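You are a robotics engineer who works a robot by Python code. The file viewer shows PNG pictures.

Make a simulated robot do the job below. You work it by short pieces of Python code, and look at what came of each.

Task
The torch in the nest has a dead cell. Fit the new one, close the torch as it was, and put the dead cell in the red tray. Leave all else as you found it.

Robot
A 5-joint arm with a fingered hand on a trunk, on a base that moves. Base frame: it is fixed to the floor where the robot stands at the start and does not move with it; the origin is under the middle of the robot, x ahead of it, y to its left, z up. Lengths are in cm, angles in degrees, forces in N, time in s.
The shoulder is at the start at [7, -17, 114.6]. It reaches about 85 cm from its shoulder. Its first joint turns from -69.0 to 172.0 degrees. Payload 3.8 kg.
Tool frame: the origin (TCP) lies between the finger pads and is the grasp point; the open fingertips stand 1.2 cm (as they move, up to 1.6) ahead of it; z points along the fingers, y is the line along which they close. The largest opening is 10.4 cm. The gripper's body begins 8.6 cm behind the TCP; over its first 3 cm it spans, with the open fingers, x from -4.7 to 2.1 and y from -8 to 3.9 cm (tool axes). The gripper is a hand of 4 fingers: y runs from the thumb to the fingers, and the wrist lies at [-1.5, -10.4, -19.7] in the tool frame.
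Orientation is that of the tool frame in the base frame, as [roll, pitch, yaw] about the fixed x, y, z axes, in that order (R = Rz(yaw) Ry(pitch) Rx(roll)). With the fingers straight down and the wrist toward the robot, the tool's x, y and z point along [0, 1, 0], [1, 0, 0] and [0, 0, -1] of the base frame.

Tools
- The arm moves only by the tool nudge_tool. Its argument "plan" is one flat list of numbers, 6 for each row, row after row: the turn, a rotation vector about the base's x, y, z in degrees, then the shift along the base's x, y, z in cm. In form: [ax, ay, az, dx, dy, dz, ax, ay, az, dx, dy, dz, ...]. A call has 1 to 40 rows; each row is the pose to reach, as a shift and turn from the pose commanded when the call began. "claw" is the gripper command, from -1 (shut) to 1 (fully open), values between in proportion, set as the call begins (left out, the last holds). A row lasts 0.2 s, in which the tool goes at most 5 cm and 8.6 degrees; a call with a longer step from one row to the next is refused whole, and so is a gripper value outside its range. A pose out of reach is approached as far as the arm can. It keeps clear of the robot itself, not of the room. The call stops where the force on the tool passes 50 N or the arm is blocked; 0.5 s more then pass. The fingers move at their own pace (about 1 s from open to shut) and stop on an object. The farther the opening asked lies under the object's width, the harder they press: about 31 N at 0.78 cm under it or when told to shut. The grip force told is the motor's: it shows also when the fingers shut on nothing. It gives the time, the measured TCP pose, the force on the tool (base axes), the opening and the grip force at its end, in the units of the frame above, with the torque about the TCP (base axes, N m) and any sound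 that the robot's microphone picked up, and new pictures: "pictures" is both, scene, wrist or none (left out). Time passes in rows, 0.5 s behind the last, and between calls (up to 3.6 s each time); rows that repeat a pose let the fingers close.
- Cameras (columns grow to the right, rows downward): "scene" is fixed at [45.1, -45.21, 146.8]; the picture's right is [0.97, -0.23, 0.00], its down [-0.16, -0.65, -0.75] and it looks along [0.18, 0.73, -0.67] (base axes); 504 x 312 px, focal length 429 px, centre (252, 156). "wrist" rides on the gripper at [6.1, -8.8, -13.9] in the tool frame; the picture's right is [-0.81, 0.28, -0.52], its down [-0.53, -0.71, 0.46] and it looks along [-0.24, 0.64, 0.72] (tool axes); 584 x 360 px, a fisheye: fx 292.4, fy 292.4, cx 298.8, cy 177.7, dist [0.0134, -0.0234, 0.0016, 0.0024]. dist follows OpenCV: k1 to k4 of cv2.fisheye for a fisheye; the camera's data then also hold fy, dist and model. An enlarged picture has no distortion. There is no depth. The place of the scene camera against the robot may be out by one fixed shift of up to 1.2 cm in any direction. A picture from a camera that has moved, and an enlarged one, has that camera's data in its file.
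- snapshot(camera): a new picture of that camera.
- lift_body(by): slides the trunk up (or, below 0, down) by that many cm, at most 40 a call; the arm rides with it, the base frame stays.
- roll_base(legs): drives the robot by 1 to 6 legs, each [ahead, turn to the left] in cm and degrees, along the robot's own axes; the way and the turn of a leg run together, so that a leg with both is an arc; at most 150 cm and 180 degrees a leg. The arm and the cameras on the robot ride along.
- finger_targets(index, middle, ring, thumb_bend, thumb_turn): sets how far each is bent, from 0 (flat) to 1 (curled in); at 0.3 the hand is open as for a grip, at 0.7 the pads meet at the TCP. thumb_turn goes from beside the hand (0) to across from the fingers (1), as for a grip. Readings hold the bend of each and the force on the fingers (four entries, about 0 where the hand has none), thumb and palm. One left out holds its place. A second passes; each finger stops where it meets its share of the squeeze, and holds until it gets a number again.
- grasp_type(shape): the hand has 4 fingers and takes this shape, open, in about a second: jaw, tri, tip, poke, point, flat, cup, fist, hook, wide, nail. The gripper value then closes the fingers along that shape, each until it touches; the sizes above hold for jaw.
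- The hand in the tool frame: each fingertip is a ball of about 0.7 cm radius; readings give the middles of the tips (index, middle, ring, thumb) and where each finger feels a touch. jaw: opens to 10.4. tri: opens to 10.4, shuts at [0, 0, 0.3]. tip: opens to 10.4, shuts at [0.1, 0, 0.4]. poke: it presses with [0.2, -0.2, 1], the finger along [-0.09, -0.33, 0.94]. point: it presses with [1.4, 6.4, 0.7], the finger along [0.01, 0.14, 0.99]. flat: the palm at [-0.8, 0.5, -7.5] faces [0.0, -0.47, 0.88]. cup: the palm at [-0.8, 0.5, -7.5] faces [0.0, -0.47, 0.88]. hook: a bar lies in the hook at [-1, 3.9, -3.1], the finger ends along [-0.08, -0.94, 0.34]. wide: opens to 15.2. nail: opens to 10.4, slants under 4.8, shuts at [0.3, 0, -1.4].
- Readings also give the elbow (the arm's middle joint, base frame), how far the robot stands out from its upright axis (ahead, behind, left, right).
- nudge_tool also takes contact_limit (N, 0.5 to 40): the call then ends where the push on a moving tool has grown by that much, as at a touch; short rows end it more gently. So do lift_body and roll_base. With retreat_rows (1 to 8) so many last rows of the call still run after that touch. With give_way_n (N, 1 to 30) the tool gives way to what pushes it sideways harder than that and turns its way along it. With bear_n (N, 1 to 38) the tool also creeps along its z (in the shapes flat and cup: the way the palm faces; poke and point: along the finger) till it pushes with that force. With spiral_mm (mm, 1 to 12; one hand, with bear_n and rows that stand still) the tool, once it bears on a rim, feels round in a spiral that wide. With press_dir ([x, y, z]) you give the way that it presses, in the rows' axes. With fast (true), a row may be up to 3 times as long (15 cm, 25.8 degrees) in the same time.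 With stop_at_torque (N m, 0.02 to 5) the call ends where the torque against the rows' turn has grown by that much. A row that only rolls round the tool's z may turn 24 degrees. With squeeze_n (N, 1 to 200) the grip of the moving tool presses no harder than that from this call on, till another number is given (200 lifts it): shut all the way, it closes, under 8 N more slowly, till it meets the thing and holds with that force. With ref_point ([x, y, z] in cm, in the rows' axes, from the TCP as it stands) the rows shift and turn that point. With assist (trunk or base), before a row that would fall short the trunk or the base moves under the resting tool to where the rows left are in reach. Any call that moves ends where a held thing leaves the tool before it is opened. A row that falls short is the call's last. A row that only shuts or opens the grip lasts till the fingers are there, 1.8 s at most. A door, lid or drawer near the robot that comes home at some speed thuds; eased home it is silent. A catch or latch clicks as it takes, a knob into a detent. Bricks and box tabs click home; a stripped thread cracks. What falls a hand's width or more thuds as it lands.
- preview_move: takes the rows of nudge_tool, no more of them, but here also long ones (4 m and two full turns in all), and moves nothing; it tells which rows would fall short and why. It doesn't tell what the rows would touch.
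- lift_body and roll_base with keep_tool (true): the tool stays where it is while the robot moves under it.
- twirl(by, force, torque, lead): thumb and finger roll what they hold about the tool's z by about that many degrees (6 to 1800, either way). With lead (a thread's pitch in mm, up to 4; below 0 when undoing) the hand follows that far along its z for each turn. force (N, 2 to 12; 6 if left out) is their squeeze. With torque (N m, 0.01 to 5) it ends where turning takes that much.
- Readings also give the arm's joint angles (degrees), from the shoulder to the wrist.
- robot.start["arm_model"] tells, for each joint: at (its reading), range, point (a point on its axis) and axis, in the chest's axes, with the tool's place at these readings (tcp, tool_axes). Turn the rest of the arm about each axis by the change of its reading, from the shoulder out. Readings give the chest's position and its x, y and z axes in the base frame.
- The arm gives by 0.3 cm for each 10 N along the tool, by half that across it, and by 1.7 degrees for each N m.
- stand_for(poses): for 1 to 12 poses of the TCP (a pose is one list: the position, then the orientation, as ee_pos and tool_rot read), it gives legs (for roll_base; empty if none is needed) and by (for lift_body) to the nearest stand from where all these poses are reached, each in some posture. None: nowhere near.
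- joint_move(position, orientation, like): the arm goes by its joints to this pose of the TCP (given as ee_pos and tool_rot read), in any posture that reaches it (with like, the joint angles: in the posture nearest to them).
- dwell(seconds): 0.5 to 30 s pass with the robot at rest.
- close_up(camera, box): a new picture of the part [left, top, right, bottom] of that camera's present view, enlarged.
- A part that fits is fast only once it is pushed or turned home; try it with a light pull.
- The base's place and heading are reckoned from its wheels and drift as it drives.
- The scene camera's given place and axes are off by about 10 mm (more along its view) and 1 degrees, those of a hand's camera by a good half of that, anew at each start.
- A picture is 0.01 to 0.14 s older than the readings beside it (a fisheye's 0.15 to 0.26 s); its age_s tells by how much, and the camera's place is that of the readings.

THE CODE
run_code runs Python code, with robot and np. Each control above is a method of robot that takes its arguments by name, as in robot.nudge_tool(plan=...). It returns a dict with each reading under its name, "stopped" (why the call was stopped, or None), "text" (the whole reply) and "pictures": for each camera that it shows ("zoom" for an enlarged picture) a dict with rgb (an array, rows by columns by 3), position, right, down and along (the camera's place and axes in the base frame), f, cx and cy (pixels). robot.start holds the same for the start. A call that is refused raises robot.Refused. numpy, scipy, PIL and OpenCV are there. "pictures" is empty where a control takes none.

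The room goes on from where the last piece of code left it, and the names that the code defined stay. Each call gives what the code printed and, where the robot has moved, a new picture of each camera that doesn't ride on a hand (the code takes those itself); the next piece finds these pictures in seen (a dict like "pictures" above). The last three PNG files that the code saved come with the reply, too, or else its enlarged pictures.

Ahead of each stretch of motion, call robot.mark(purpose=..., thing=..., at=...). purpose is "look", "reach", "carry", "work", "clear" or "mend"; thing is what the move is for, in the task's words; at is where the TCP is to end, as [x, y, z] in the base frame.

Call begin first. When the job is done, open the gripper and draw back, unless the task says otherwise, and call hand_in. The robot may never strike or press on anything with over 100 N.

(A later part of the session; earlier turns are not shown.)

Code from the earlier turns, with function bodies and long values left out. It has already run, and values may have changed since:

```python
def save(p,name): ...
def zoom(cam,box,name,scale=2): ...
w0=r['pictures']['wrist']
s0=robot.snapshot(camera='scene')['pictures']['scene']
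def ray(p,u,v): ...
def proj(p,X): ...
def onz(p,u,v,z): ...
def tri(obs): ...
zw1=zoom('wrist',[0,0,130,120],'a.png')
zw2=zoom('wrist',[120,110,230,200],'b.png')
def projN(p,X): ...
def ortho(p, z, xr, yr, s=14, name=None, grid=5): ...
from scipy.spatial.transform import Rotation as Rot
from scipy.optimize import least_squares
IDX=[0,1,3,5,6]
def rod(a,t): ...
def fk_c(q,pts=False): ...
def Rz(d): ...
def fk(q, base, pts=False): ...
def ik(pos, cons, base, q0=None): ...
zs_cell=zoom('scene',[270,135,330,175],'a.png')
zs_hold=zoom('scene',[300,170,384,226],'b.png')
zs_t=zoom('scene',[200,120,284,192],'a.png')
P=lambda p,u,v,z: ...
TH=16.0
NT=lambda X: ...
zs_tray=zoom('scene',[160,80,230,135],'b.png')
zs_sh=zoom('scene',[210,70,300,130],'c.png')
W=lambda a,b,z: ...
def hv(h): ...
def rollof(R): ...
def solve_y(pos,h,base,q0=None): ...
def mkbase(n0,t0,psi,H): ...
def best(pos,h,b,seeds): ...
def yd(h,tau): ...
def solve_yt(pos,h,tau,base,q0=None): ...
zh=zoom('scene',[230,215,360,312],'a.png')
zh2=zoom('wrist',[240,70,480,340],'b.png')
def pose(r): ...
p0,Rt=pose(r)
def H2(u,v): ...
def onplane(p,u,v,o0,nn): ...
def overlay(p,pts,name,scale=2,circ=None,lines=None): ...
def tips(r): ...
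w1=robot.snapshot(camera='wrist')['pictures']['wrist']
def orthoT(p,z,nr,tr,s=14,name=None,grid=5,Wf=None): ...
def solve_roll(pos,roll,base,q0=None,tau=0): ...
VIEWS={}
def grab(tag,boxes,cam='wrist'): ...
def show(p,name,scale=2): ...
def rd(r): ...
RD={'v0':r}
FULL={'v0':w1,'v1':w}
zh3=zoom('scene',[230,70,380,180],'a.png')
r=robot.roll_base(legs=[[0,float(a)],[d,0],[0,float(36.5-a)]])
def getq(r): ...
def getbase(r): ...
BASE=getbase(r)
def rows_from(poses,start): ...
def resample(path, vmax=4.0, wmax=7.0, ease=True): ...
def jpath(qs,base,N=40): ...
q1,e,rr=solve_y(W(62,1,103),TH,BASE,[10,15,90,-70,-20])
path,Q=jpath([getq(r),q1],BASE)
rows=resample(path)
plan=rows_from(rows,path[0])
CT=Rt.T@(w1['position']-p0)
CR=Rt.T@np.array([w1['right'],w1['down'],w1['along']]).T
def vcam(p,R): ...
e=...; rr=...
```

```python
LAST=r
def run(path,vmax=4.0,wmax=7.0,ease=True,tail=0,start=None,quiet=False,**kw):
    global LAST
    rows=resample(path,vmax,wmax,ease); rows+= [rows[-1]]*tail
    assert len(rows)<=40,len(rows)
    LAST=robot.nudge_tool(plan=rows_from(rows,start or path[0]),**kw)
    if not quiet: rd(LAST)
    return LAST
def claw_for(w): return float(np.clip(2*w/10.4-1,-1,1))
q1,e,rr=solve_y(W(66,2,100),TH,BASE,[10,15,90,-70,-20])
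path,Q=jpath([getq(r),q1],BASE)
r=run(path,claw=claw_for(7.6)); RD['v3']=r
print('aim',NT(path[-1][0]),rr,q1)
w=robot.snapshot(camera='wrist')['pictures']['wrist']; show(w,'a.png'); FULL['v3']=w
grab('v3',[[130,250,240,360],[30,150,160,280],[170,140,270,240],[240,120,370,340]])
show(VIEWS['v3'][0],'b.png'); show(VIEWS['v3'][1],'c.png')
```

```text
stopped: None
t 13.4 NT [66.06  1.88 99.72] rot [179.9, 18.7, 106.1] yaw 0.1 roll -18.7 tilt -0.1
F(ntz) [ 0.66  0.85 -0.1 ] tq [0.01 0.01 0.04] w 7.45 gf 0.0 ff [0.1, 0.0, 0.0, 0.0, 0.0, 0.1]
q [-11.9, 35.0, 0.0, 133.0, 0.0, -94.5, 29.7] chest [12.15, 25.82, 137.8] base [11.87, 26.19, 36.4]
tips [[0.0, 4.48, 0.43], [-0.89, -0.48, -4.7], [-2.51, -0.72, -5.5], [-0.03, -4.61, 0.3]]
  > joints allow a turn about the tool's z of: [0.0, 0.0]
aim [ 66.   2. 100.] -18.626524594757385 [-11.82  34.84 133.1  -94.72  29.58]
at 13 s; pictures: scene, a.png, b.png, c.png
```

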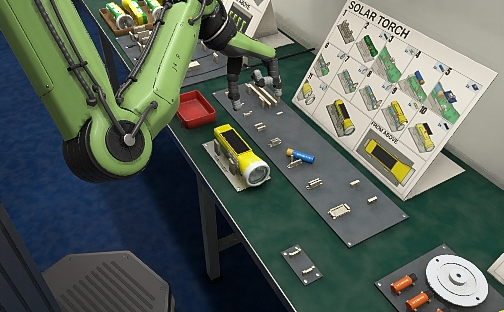

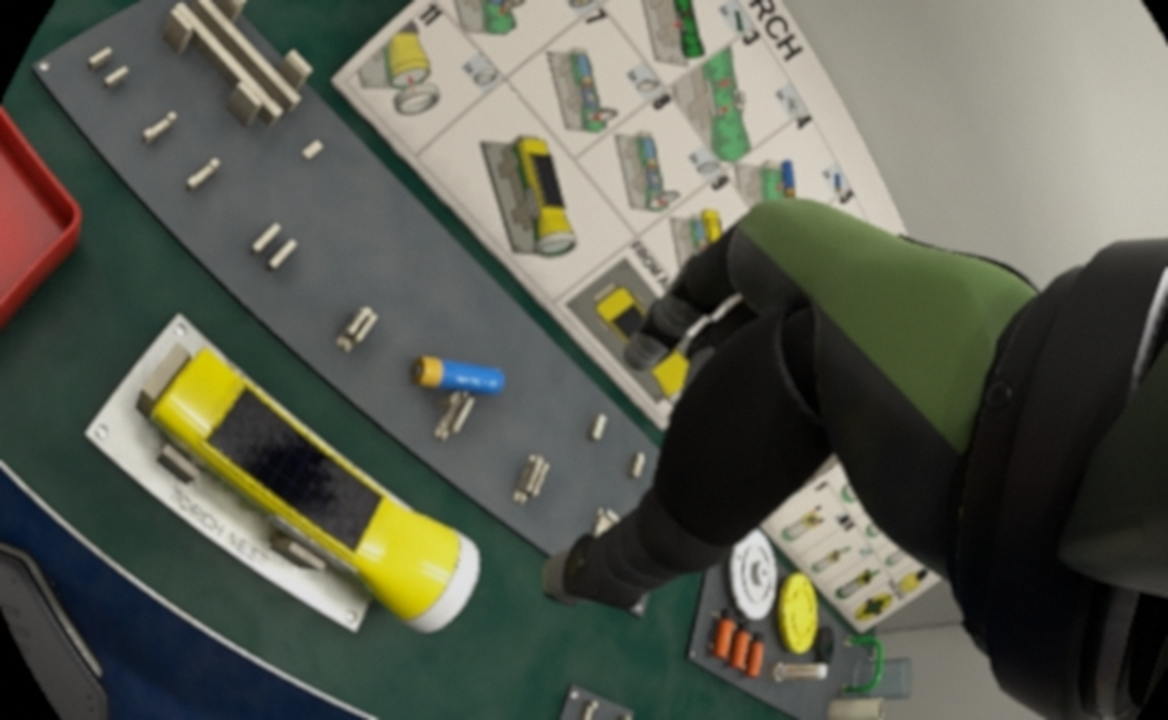

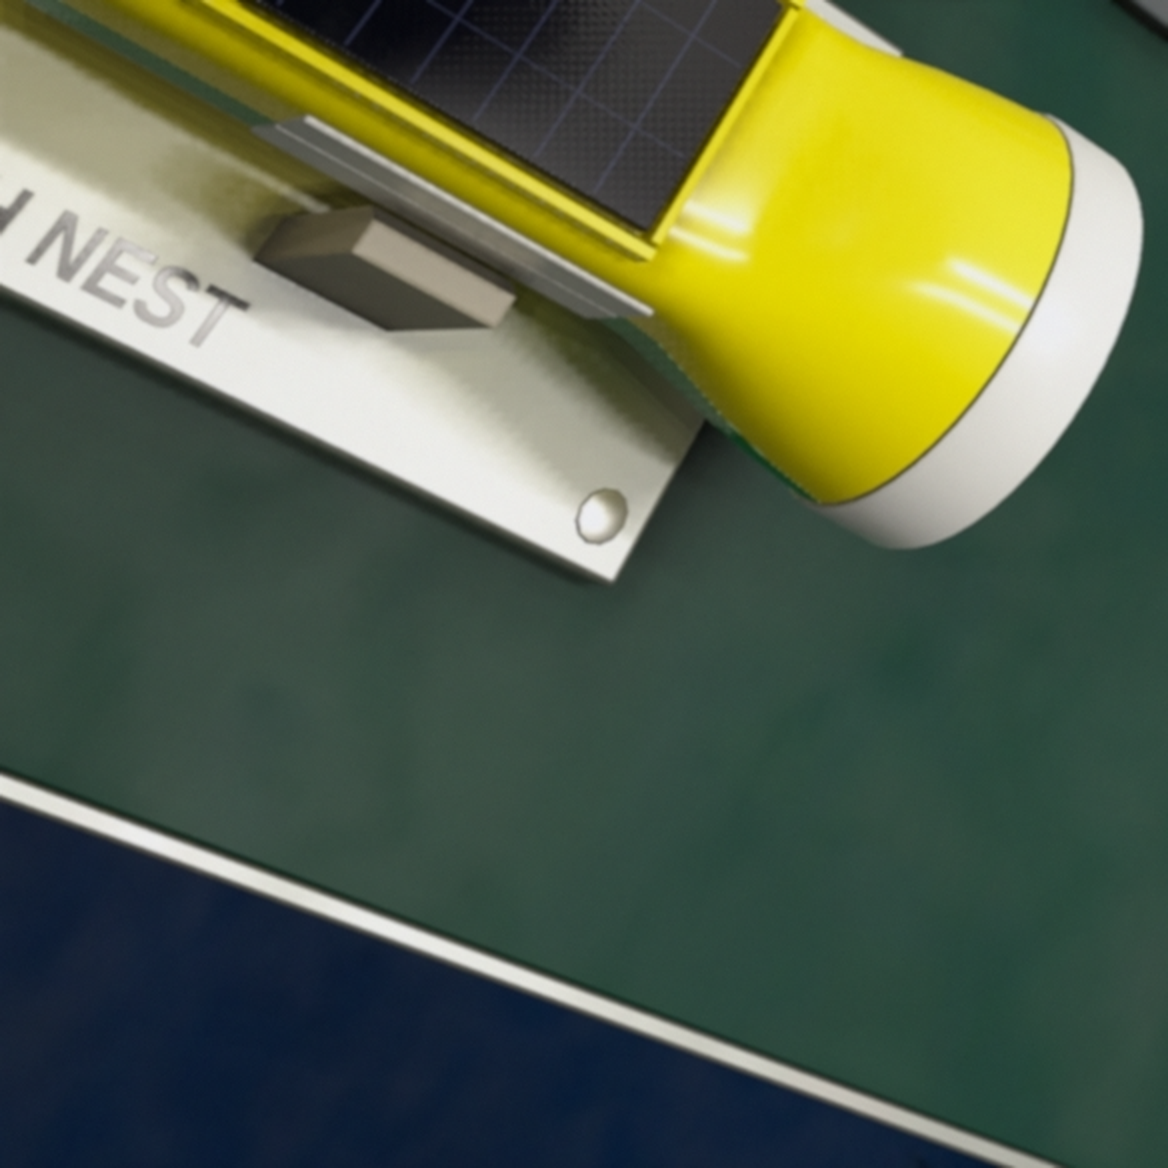

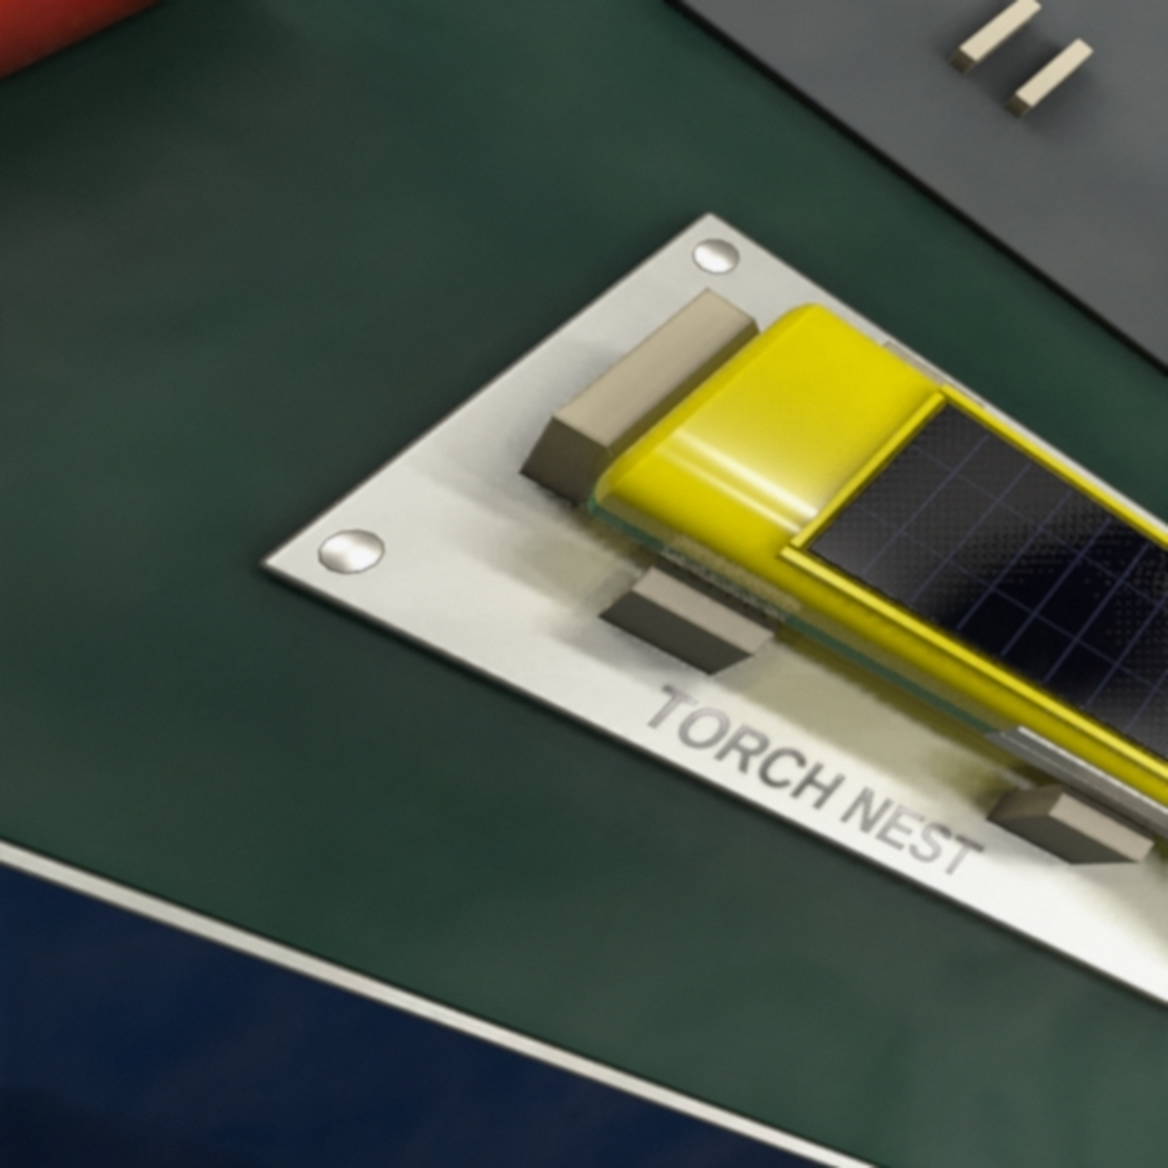

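```python
VIEWS['v3']+= [robot.close_up(camera='wrist',box=b)['pictures']['zoom'] for b in ([0,0,120,120],[90,20,200,140],[260,190,350,280],[200,0,400,130],[100,180,200,280],[270,300,370,360],[195,165,265,225])]
zh4=robot.close_up(camera='scene',box=[215,55,300,120])['pictures']['zoom']
SC=[zs_t,zs_cell,zs_hold,zs_sh,zs_tray]+[robot.close_up(camera='scene',box=b)['pictures']['zoom'] for b in ([270,235,354,295],[330,195,420,255],[365,235,460,300])]
VIEWS['v0']+=[zw1,zw2]
OBS=[]  # (name, viewtag, picture, u, v, sigma_px)
def ob(tag,p,sc,d,sig=1.0):
    for k,(u,v) in d.items(): OBS.append((k,tag,p,(u+.5)/sc-.5,(v+.5)/sc-.5,sig))
ob('v3',VIEWS['v3'][0],2,dict(nsFN=(601,515),ncFN=(613,581),pFN=(650,231),pFF=(787,4)))
ob('v3',VIEWS['v3'][1],2,dict(nsBN=(351,551),nsBF=(716,255),ncBN=(263,564),ncBF=(709,213),pBN=(806,550),pBF=(950,399)))
ob('v3',FULL['v3'],2,dict(pad=(313,149),SLn=(44,67),B1=(598,425),B2=(638,464),LNn=(695,654)),.7)
ob('v2',VIEWS['v2'][0],1,dict(SLn=(156,230),SLf=(380,53),pad=(528,301)))
ob('v2',VIEWS['v2'][1],1,dict(nsBN=(469,270),nsBF=(523,199),nsFN=(571,384)))
ob('v1',VIEWS['v1'][0],2,dict(nsFN=(670,831),ncFN=(688,853),pFN=(461,647),pFF=(539,570),pBF=(113,456),pad=(381,143)))
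ob('v1',FULL['v1'],2,dict(SRn=(346,357),SRf=(382,251),B1=(276,233),B2=(323,249),LNn=(434,394),LNf=(458,274)),.7)
ob('v0',zw1,2,dict(nsFN=(353,1078),ncFN=(368,1099),pFN=(62,801),pFF=(182,766),SRn=(1096,1131),SRf=(1139,1000),pad=(143,526),B1=(949,918),B2=(1044,966)))
ob('v0',w0,2,dict(LNn=(529,259),LNf=(552,126)),.7)
ob('s',zs_t,2,dict(nsFN=(475,592),nsBN=(191,214),ncBN=(160,208),ncFN=(463,620),pBN=(317,112),pBF=(421,77),pFF=(578,258),pFN=(466,299)))
ob('s',zs_hold,2,dict(B1=(648,137),B2=(845,324)))
ob('s',zs_sh,2,dict(pad=(760,446),SLn=(86,244),SLf=(538,108)))
ob('s',s0,3,dict(SRn=(1049,731),SRf=(1212,649),LNn=(1139,853),LNf=(1332,742)),.5)
EARLY=('v0','v1')
CAL=dict(he=np.zeros(6),sc=np.zeros(6),dr=np.zeros(3),vn={})
def corr(p,tag=None,cal=None):
    cal=cal or CAL
    d=dict(p); M=np.array([p['right'],p['down'],p['along']]).T; pos=np.array(p['position'],float)
    if tag=='s':
        pos=pos+M@cal['sc'][:3]; M=M@Rot.from_rotvec(np.radians(cal['sc'][3:])).as_matrix()
    else:
        pos=pos+M@cal['he'][:3]; M=M@Rot.from_rotvec(np.radians(cal['he'][3:])).as_matrix()
        if tag in cal['vn']:
            vn=cal['vn'][tag]; pos=pos+vn[:3]; M=Rot.from_rotvec(np.radians(vn[3:])).as_matrix()@M
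        if tag in EARLY:
            D=Rz(cal['dr'][2]); pos=D@pos+np.r_[cal['dr'][:2],0]; M=D@M
    d.update(position=pos,right=M[:,0],down=M[:,1],along=M[:,2]); return d
PTS={}
TOOLOBS=[] # (tag,picture,u,v,sig, point in base frame)
def ba(verbose=True,extra=None):
    names=sorted({o[0] for o in OBS}); names=[k for k in names if len({o[1] for o in OBS if o[0]==k})>=2]
    tags=sorted({o[1] for o in OBS}-{'s'})
    O=[o for o in OBS if o[0] in names]
    X0=[]
    for k in names:
        X0.append(PTS[k] if k in PTS else tri([(corr(o[2],o[1]),o[3],o[4]) for o in O if o[0]==k])[0])
    x0=np.r_[CAL['he'],CAL['sc'],CAL['dr'],np.concatenate([CAL['vn'].get(g,np.zeros(6)) for g in tags]),np.ravel(X0)]
    def un(x):
        cal=dict(he=x[:6],sc=x[6:12],dr=x[12:15],vn={g:x[15+6*i:21+6*i] for i,g in enumerate(tags)})
        return cal,dict(zip(names,x[15+6*len(tags):].reshape(-1,3)))
    def f(x):
        cal,Xs=un(x); cache={}; out=[]
        for k,g,p,u,v,s in O:
            if id(p) not in cache: cache[id(p)]=corr(p,g,cal)
            out+=list((proj(cache[id(p)],Xs[k])-[u,v])/s)
        for g,p,u,v,s,X in TOOLOBS:
            c2=dict(cal); c2['vn']={}
            out+=list((proj(corr(p,'s' if g=='s' else None,c2),X)-[u,v])/s)
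        out+=list(cal['he']/[.6,.6,1.2,.7,.7,.7])+list(cal['sc']/[1.2,1.2,2,1,1,1])+list(cal['dr']/[1,1,1.5])
        for g in tags: out+=list(cal['vn'][g]/[.05,.05,.05,.06,.06,.06])
        if extra: out+=list(extra(Xs))
        return np.array(out)
    s=least_squares(f,x0,loss='soft_l1',f_scale=1.5)
    cal,Xs=un(s.x); CAL.update(cal); PTS.update(Xs)
    cov=np.linalg.inv(s.jac.T@s.jac); sd=np.sqrt(np.diag(cov))
    res=s.fun[:2*len(O)].reshape(-1,2)
    if verbose:
        print('he',cal['he'],'+-',sd[:6]); print('sc',cal['sc'],'+-',sd[6:12]); print('dr',cal['dr'],'rms',np.sqrt((res**2).mean()))
        for o,e in zip(O,res):
            if np.linalg.norm(e)>2.5: print('  big',o[0],o[1],e)
        if TOOLOBS: print('tool res',s.fun[2*len(O):2*len(O)+2*len(TOOLOBS)].reshape(-1,2).tolist() if False else np.round(s.fun[2*len(O):2*len(O)+2*len(TOOLOBS)],1))
    return names,sd[15+6*len(tags):].reshape(-1,3)
names,sd=ba()
for k,s_ in zip(names,sd): print(k,NT(PTS[k]),s_)
print(CAL['vn'])
overlay(corr(VIEWS['v3'][3]),[pose(r)[0]],'a.png',circ=[(X,.7) for X in tips(r)])
overlay(corr(zh4,'s'),[pose(r)[0]],'b.png',circ=[(X,.7) for X in tips(r)])
```

```text
he [ 0.1  -0.05 -2.08 -0.04 -0.42  0.28] +- [0.46 0.46 0.34 0.18 0.22 0.26]
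sc [ 0.41  0.85 -1.02  0.21  0.3  -0.38] +- [0.66 0.59 0.45 0.23 0.3  0.25]
dr [-0.01 -0.19 -0.71] rms 0.6124898902574769
  big LNn v0 [ 2.44 -1.45]
B1 [ 82.1  -12.04  82.22] [0.49 0.4  0.58]
B2 [ 82.07 -17.62  82.28] [0.5  0.4  0.58]
LNf [ 86.07 -32.91  81.44] [0.59 0.42 0.62]
LNn [ 70.24 -32.92  81.39] [0.53 0.39 0.57]
SLf [85.37 34.57 81.31] [0.44 0.44 0.66]
SLn [71.48 34.58 81.21] [0.41 0.38 0.63]
SRf [ 85.07 -23.69  81.5 ] [0.56 0.42 0.63]
SRn [ 71.35 -23.57  81.3 ] [0.52 0.38 0.61]
ncBN [59.34 16.33 81.33] [0.4  0.32 0.58]
ncFN [59.32 -1.46 81.29] [0.43 0.34 0.55]
nsBF [66.97 15.7  81.28] [0.42 0.34 0.63]
nsBN [59.99 15.72 81.31] [0.41 0.32 0.58]
nsFN [59.94 -0.78 81.36] [0.43 0.34 0.55]
pBF [65.06 11.33 87.08] [0.42 0.34 0.57]
pBN [61.92 11.35 87.15] [0.41 0.33 0.56]
pFF [65.    3.06 87.14] [0.43 0.35 0.55]
pFN [61.93  3.06 87.16] [0.42 0.34 0.55]
pad [82.04 17.84 81.59] [0.44 0.39 0.61]
{'v0': array([ 0.03,  0.01,  0.02, -0.01, -0.01, -0.  ]), 'v1': array([-0.03, -0.01,  0.  ,  0.  ,  0.05,  0.  ]), 'v2': array([ 0.01,  0.  , -0.01,  0.01, -0.02,  0.01]), 'v3': array([-0.01, -0.  , -0.01,  0.02, -0.01, -0.  ])}
at 13 s; pictures: a.png, b.png
```

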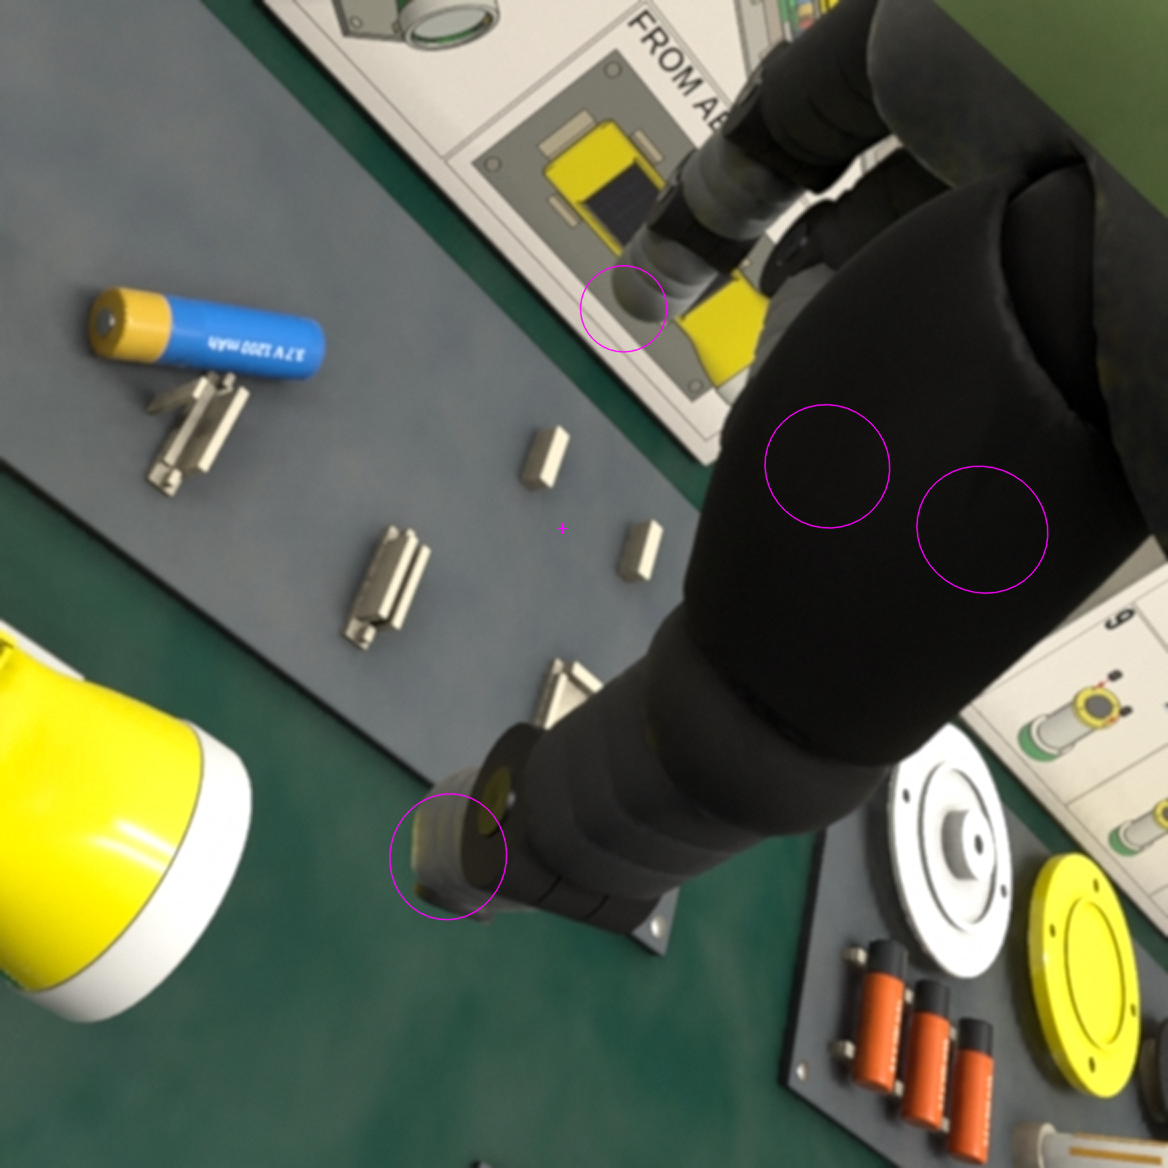

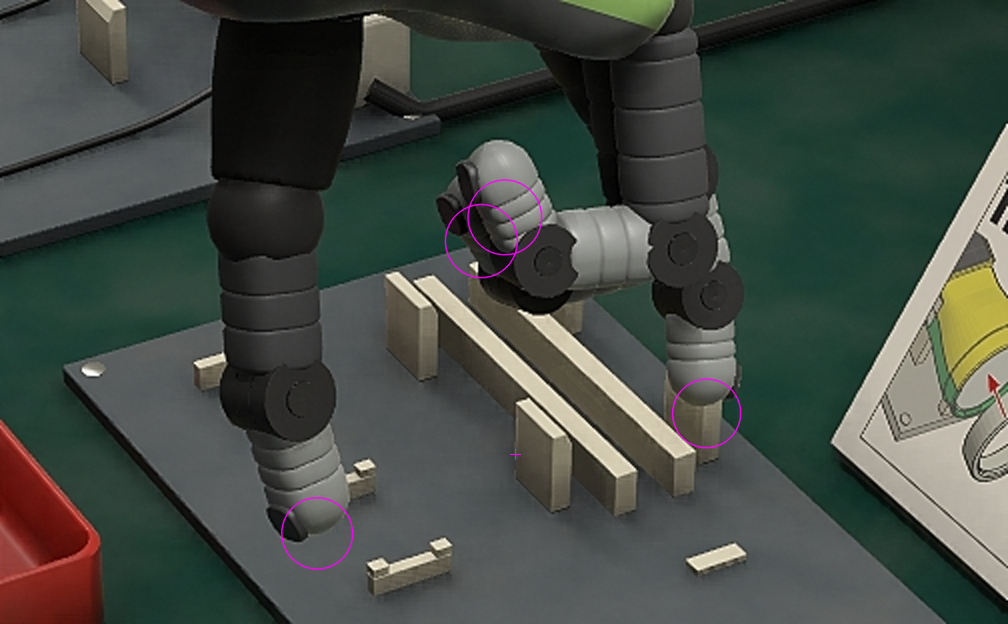

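```python
def tob(tag,p,r_,d,sig=1.5):
    T=tips(r_)
    for i,(u,v) in d.items(): TOOLOBS.append((tag,p,*H2(u,v),sig,T[i]))
TOOLOBS.clear()
tob('s',zh4,RD['v3'],{3:(312,497),0:(701,372),2:(503,173)},2)
tob('s',zh3,RD['v1'],{3:(155,565),0:(780,472)},3)
tob('s',zh,RD['v0'],{3:(183,515),0:(705,405),2:(462,430)},3)
tob('w',VIEWS['v3'][3],RD['v3'],{0:(655,280),3:(473,852)},2.5)
tob('w',zh2,RD['v0'],{0:(383,392),3:(222,915)},2.5)
names,sd=ba()
for k,s_ in zip(names,sd): print(k,NT(PTS[k]),s_)
overlay(corr(VIEWS['v3'][3]),[pose(r)[0]],'a.png',circ=[(X,.7) for X in tips(r)])
overlay(corr(zh4,'s'),[pose(r)[0]],'b.png',circ=[(X,.7) for X in tips(r)])
overlay(corr(zh2),[pose(RD['v0'])[0]],'c.png',circ=[(X,.7) for X in tips(RD['v0'])])
```

```text
he [-0.38  0.22 -1.33 -0.46 -0.27  0.02] +- [0.06 0.07 0.1  0.13 0.16 0.13]
sc [ 0.15  0.09  0.62 -0.64  0.47 -0.02] +- [0.16 0.17 0.21 0.14 0.14 0.16]
dr [ 0.11  0.48 -0.92] rms 0.8269826391721987
  big LNn v0 [ 4.02 -1.78]
  big pad s [ 0.74 -3.28]
tool res [ 0.   1.1  1.9  0.8 -0.1  1.1 -0.3  0.2  1.  -1.8 -2.1 -1.2 -1.2 -2.4
  0.  -0.5 -0.6  0.3  1.  -1.3 -0.1 -0.2 -0.   2.7]
B1 [ 81.64 -12.15  81.66] [0.13 0.12 0.14]
B2 [ 81.59 -17.64  81.76] [0.14 0.12 0.15]
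LNf [ 85.58 -32.69  80.83] [0.25 0.16 0.25]
LNn [ 69.85 -32.64  81.1 ] [0.15 0.14 0.21]
SLf [85.46 34.2  79.84] [0.14 0.14 0.2 ]
SLn [71.52 34.18 80.  ] [0.12 0.12 0.17]
SRf [ 84.59 -23.59  80.88] [0.25 0.19 0.28]
SRn [ 71.01 -23.41  80.85] [0.18 0.14 0.26]
ncBN [59.33 15.9  80.7 ] [0.09 0.09 0.15]
ncFN [59.24 -1.64 80.88] [0.09 0.08 0.1 ]
nsBF [66.93 15.27 80.45] [0.12 0.09 0.25]
nsBN [59.98 15.3  80.67] [0.09 0.09 0.14]
nsFN [59.85 -0.99 80.94] [0.09 0.08 0.1 ]
pBF [65.   10.98 86.42] [0.08 0.08 0.11]
pBN [61.89 11.   86.49] [0.08 0.08 0.12]
pFF [64.9   2.81 86.55] [0.08 0.08 0.09]
pFN [61.88  2.82 86.58] [0.08 0.08 0.09]
pad [81.91 17.44 80.68] [0.11 0.11 0.13]
at 13 s; pictures: a.png, b.png, c.png
```

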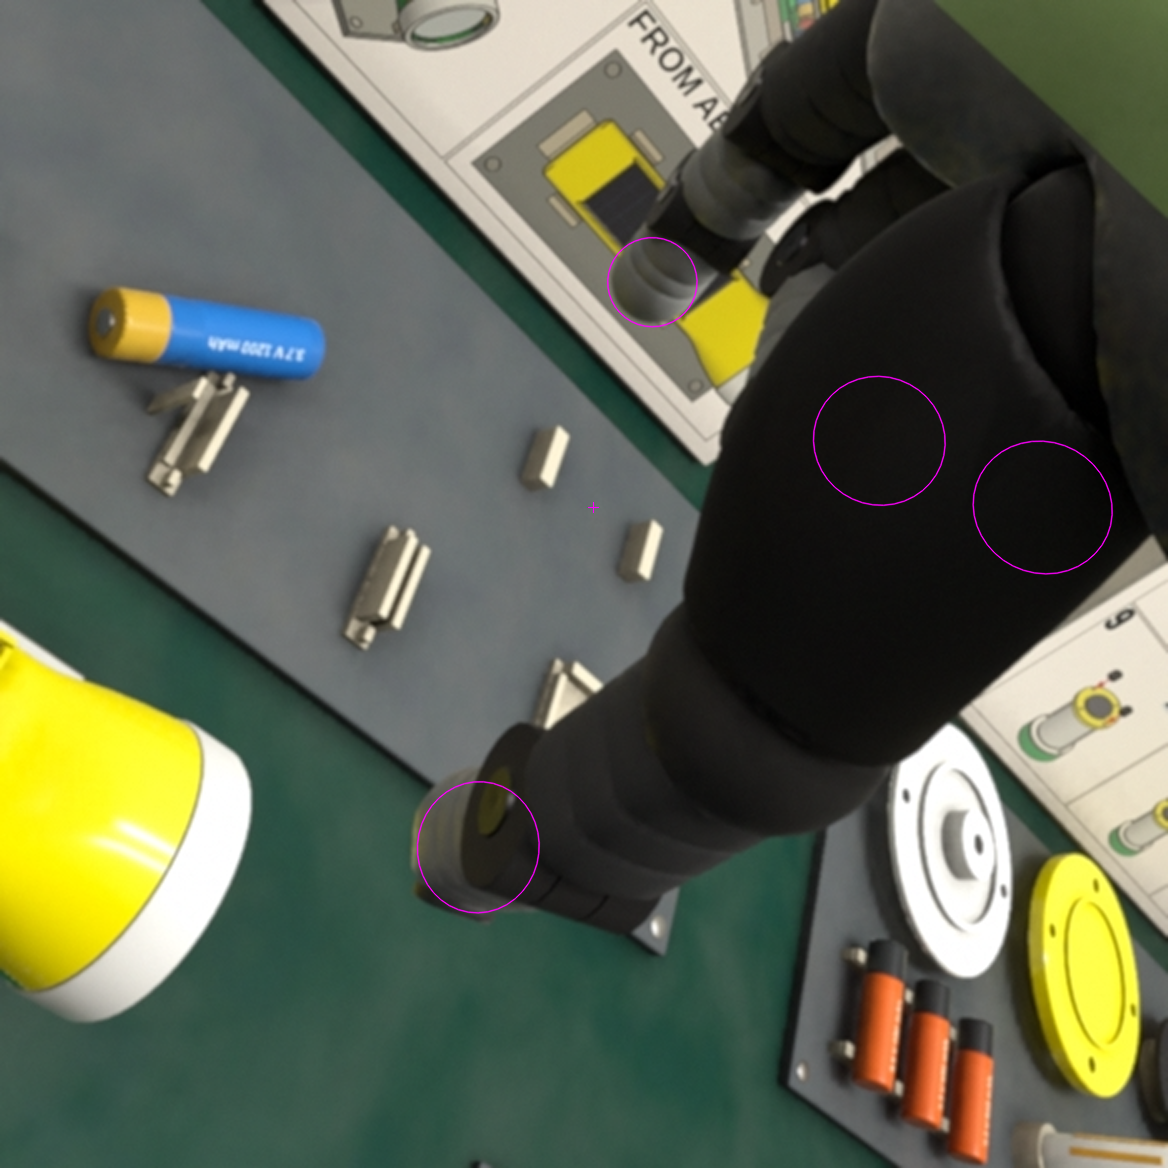

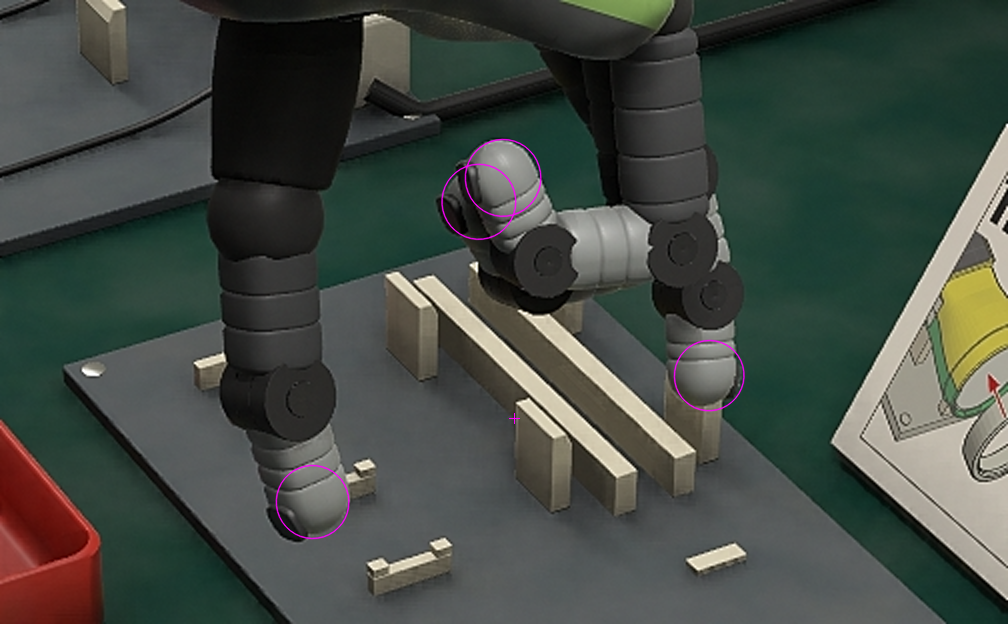

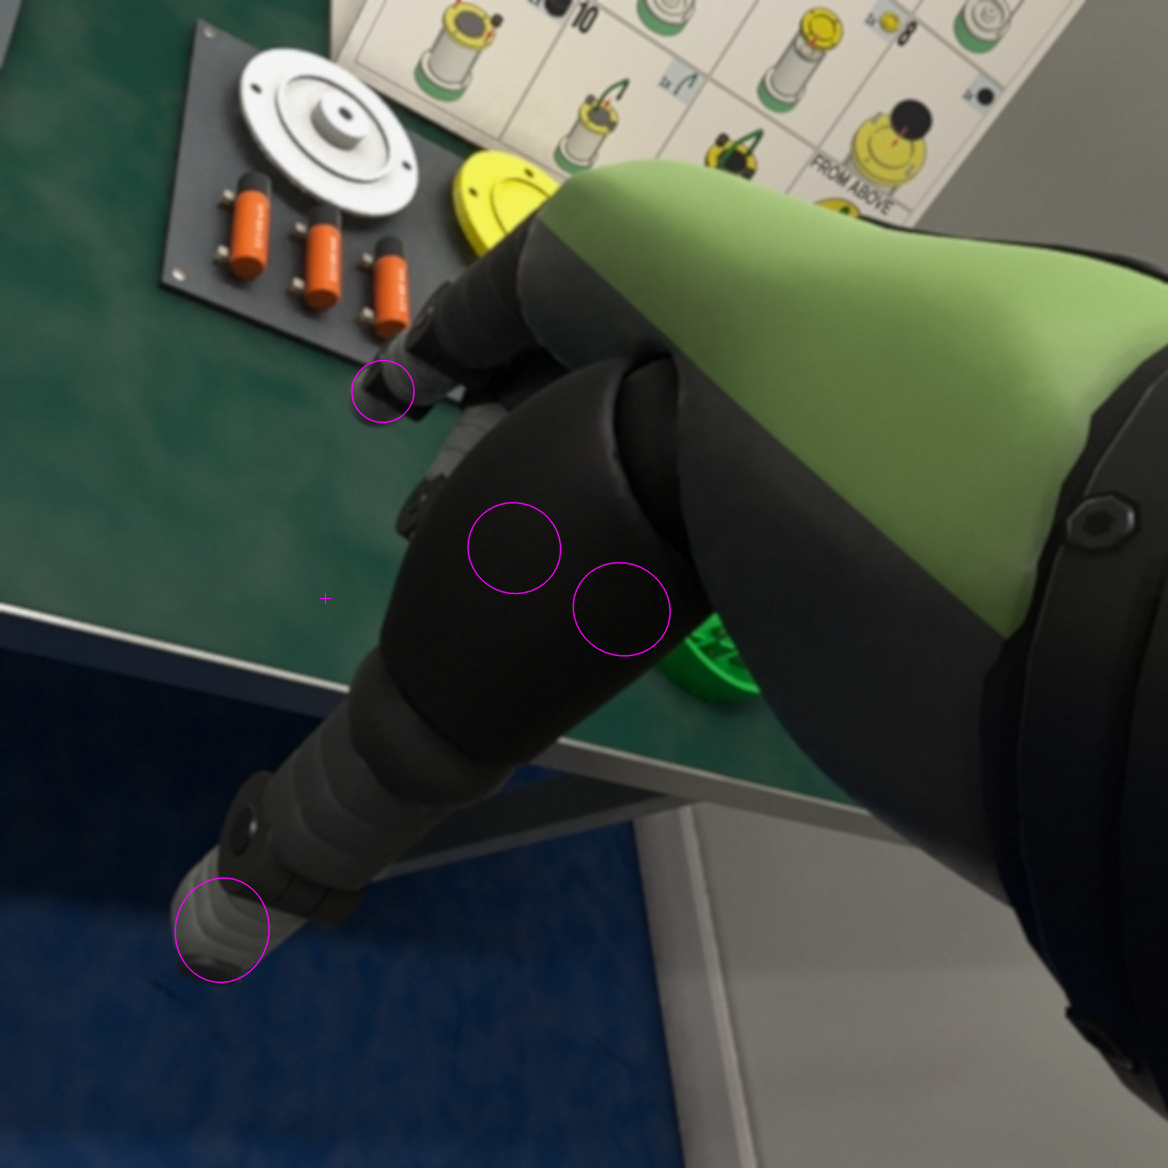

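```python
CAL.setdefault('fs',np.zeros(2)); CAL.setdefault('to',np.zeros(3))
def corr(p,tag=None,cal=None):
    cal=cal or CAL
    d=dict(p); M=np.array([p['right'],p['down'],p['along']]).T; pos=np.array(p['position'],float)
    if tag=='s':
        pos=pos+M@cal['sc'][:3]; M=M@rod_v(cal['sc'][3:]); k=1+cal['fs'][1]/100
    else:
        pos=pos+M@cal['he'][:3]; M=M@rod_v(cal['he'][3:]); k=1+cal['fs'][0]/100
        if tag in cal['vn']:
            vn=cal['vn'][tag]; pos=pos+vn[:3]; M=rod_v(vn[3:])@M
        if tag in EARLY:
            D=Rz(cal['dr'][2]); pos=D@pos+np.r_[cal['dr'][:2],0]; M=D@M
    d.update(position=pos,right=M[:,0],down=M[:,1],along=M[:,2],f=p['f']*k)
    if 'fy' in p: d['fy']=p['fy']*k
    return d
def rod_v(v):
    a=np.linalg.norm(v); return np.eye(3) if a<1e-12 else rod(np.array(v)/a,np.radians(a))
TOOLOBS=[]
def tob(cam,p,tag,d,sig=1.5):
    r_=RD[tag]; T=tips(r_); R=pose(r_)[1]
    for i,(u,v) in d.items(): TOOLOBS.append((cam,p,*H2(u,v),sig,T[i],tag,R))
tob('s',zh4,'v3',{3:(312,497),0:(701,372),2:(503,173)},2.5)
tob('s',zh3,'v1',{3:(155,565),0:(780,472)},4)
tob('s',zh,'v0',{3:(183,515),0:(705,405),2:(462,430)},4)
tob('w',VIEWS['v3'][3],'v3',{0:(655,280),3:(473,848)},2.5)
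tob('w',zh2,'v0',{0:(383,392),3:(222,922)},2.5)
LEVEL=[['SLn','SLf','SRn','SRf'],['nsBN','nsBF','nsFN'],['ncBN','ncFN'],['LNn','LNf'],['B1','B2'],['pBF','pBN','pFF','pFN']]
def ba(verbose=True,fsig=.3,tosig=.15,vsig=(.1,.08),big=2.5):
    names=sorted({o[0] for o in OBS}); names=[k for k in names if len({o[1] for o in OBS if o[0]==k})>=2]
    tags=sorted(({o[1] for o in OBS}|{o[6] for o in TOOLOBS})-{'s'})
    O=[o for o in OBS if o[0] in names]
    X0=[PTS[k] if k in PTS else tri([(corr(o[2],o[1]),o[3],o[4]) for o in O if o[0]==k])[0] for k in names]
    G=20
    x0=np.r_[CAL['he'],CAL['sc'],CAL['dr'],CAL['fs'],CAL['to'],np.concatenate([CAL['vn'].get(g,np.zeros(6)) for g in tags]),np.ravel(X0)]
    def un(x):
        cal=dict(he=x[:6],sc=x[6:12],dr=x[12:15],fs=x[15:17],to=x[17:20],vn={g:x[G+6*i:G+6+6*i] for i,g in enumerate(tags)})
        return cal,x[G+6*len(tags):].reshape(-1,3)
    groups={}
    for j,o in enumerate(O): groups.setdefault(id(o[2]),[]).append(j)
    ni=np.array([names.index(o[0]) for o in O]); UV=np.array([o[3:5] for o in O]); SG=np.array([o[5] for o in O])[:,None]
    LV=[[names.index(k) for k in L if k in names] for L in LEVEL]
    def f(x):
        cal,Xs=un(x); E=np.zeros((len(O),2))
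        for js in groups.values():
            c=corr(O[js[0]][2],O[js[0]][1],cal); u,v=projN(c,Xs[ni[js]]); E[js]=np.c_[u,v]
        out=list(((E-UV)/SG).ravel())
        c2=dict(cal); c2['vn']={}
        for cam,p,u,v,s,X,g,R in TOOLOBS:
            X=X+R@cal['to']
            if cam=='s':
                X=X+cal['vn'][g][:3]
                if g in EARLY: X=Rz(cal['dr'][2])@X+np.r_[cal['dr'][:2],0]
            out+=list((proj(corr(p,'s' if cam=='s' else None,c2),X)-[u,v])/s)
        out+=list(cal['he']/[.6,.6,1.2,.7,.7,.7])+list(cal['sc']/[1.2,1.2,2,1,1,1])+list(cal['dr']/[1,1,1.5])+list(cal['fs']/fsig)+list(cal['to']/tosig)
        for g in tags: out+=list(cal['vn'][g]/np.repeat(vsig,3))
        for L in LV:
            if len(L)>1: z=Xs[L,2]; out+=list((z-z.mean())/.02)
        return np.array(out)
    s=least_squares(f,x0,loss='soft_l1',f_scale=2)
    cal,Xs=un(s.x); CAL.update(cal); PTS.update(dict(zip(names,Xs)))
    cov=np.linalg.inv(s.jac.T@s.jac); sd=np.sqrt(np.diag(cov))
    res=s.fun[:2*len(O)].reshape(-1,2)
    if verbose:
        print('he',cal['he'],'+-',sd[:6]); print('sc',cal['sc'],'+-',sd[6:12]); print('dr',cal['dr'],'fs',cal['fs'],'to',cal['to'],'rms %.2f cost %.1f'%(np.sqrt((res**2).mean()),s.cost))
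        for o,e in zip(O,res):
            if np.linalg.norm(e)>big: print('  big',o[0],o[1],e)
        print('tool res',np.round(s.fun[2*len(O):2*len(O)+2*len(TOOLOBS)],1))
        for g in tags: print('  ',g,cal['vn'][g])
    return names,sd[G+6*len(tags):].reshape(-1,3)
for fs in (0.01,2.0):
    names,sd=ba(fsig=fs)
    for k,s_ in zip(names,sd):
        if k in('SLn','SRn','ncFN','ncBN','pFN','pFF','pBN'): print(k,NT(PTS[k]),s_)
```

```text
he [-0.2   0.27 -1.59 -0.2  -0.65  0.23] +- [0.16 0.16 0.16 0.18 0.18 0.18]
sc [ 0.52  1.42 -0.68  0.17  0.19 -0.23] +- [0.39 0.27 0.37 0.13 0.22 0.2 ]
dr [ 0.09 -0.47 -0.67] fs [ 0. -0.] to [-0.02 -0.02 -0.06] rms 0.64 cost 31.3
  big LNn v0 [ 2.22 -1.2 ]
tool res [ 0.2 -0.3  0.6  0.7 -0.6  0.6 -0.3 -0.2  0.4 -0.5 -1.5 -0.6 -0.6 -0.3
 -0.2  0.  -0.7  0.8  1.1 -1.4 -0.2  0.2  0.1  0.3]
   v0 [ 0.02  0.03  0.05 -0.02  0.04  0.03]
   v1 [-0.02 -0.03 -0.    0.03  0.03 -0.03]
   v2 [ 0.07 -0.04 -0.03 -0.01 -0.04 -0.01]
   v3 [-0.07  0.05 -0.01  0.05 -0.02  0.01]
SLn [71.3  34.43 80.56] [0.21 0.19 0.24]
SRn [ 71.17 -23.7   80.57] [0.26 0.23 0.24]
ncBN [59.18 16.2  80.63] [0.18 0.17 0.22]
ncFN [59.14 -1.61 80.63] [0.19 0.18 0.21]
pBN [61.77 11.2  86.47] [0.17 0.17 0.2 ]
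pFF [64.85  2.9  86.47] [0.18 0.17 0.2 ]
pFN [61.79  2.91 86.47] [0.18 0.17 0.2 ]
he [-0.2   0.28 -1.63 -0.2  -0.63  0.23] +- [0.16 0.16 0.17 0.18 0.18 0.18]
sc [ 0.49  1.35 -0.26  0.12  0.22 -0.22] +- [0.39 0.28 0.68 0.14 0.22 0.2 ]
dr [ 0.09 -0.44 -0.68] fs [ 0.23 -0.57] to [-0.02 -0.02 -0.06] rms 0.63 cost 30.7
tool res [ 0.1 -0.3  0.5  0.6 -0.7  0.6 -0.4 -0.1  0.6 -0.4 -1.4 -0.5 -0.5 -0.3
 -0.1  0.3 -0.7  0.8  1.1 -1.5 -0.2  0.2  0.1  0.2]
   v0 [ 0.03  0.02  0.04 -0.03  0.04  0.03]
   v1 [-0.03 -0.03  0.    0.03  0.03 -0.03]
   v2 [ 0.06 -0.04 -0.03 -0.01 -0.04 -0.01]
   v3 [-0.06  0.06 -0.01  0.06 -0.01  0.01]
SLn [71.33 34.42 80.55] [0.21 0.19 0.24]
SRn [ 71.19 -23.73  80.56] [0.26 0.23 0.24]
ncBN [59.19 16.21 80.61] [0.18 0.17 0.22]
ncFN [59.16 -1.62 80.6 ] [0.19 0.18 0.22]
pBN [61.78 11.2  86.45] [0.17 0.17 0.2 ]
pFF [64.86  2.89 86.45] [0.18 0.17 0.2 ]
pFN [61.8   2.9  86.46] [0.18 0.17 0.2 ]
at 13 s; pictures: none, as the robot has not moved
```

```python
names,sd=ba(fsig=.01,verbose=False)
def circ_t(n0,t0,z0,R_,N=180): return [W(n0+R_*np.cos(a),t0,z0+R_*np.sin(a)) for a in np.linspace(0,2*np.pi,N)]
def dist_curve(c,curve,uv):
    u,v=projN(c,np.array(curve)); Pp=np.c_[u,v]; out=[]
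    for x in uv:
        a=Pp[:-1]; b=Pp[1:]; d=b-a; s=np.clip(((x-a)*d).sum(1)/((d*d).sum(1)+1e-12),0,1); e=np.linalg.norm(a+s[:,None]*d-x,axis=1); i=e.argmin()
        out.append(e[i]*np.sign(d[i,0]*(x-a[i])[1]-d[i,1]*(x-a[i])[0]))
    return out
C=lambda L:[np.array(H2(*a)) for a in L]
back=[(corr(VIEWS['v3'][0],'v3'),C([(1054,120),(1072,170),(1062,245),(1025,325),(960,415),(895,478),(835,504)])),
      (corr(zs_t,'s'),C([(515,470),(530,428),(565,388),(610,362),(660,353)])),
      (corr(VIEWS['v1'][0],'v1'),C([(672,750),(676,700),(700,655),(735,620),(765,604)])),
      (corr(zw1,'v0'),C([(314,920),(320,885),(345,855),(385,841),(322,960)]))]
def f(x): return np.concatenate([dist_curve(c,circ_t(*x),uv) for c,uv in back])
s=least_squares(f,[63.3,-1.2,84.5,2.7]); print(s.x,np.abs(s.fun).max())
RB=s.x
for nm,c in [('a.png',back[0][0]),('b.png',back[1][0]),('c.png',back[2][0])]:
    overlay(c,[],nm,lines=[circ_t(*RB),circ_t(RB[0],RB[1]-1.1,RB[2],RB[3]),circ_t(RB[0],RB[1]-1.4,RB[2],RB[3]-.3)])
```

```text
[63.27 -1.81 84.67  2.82] 2.1168240639578624
at 13 s; pictures: a.png, b.png, c.png
```

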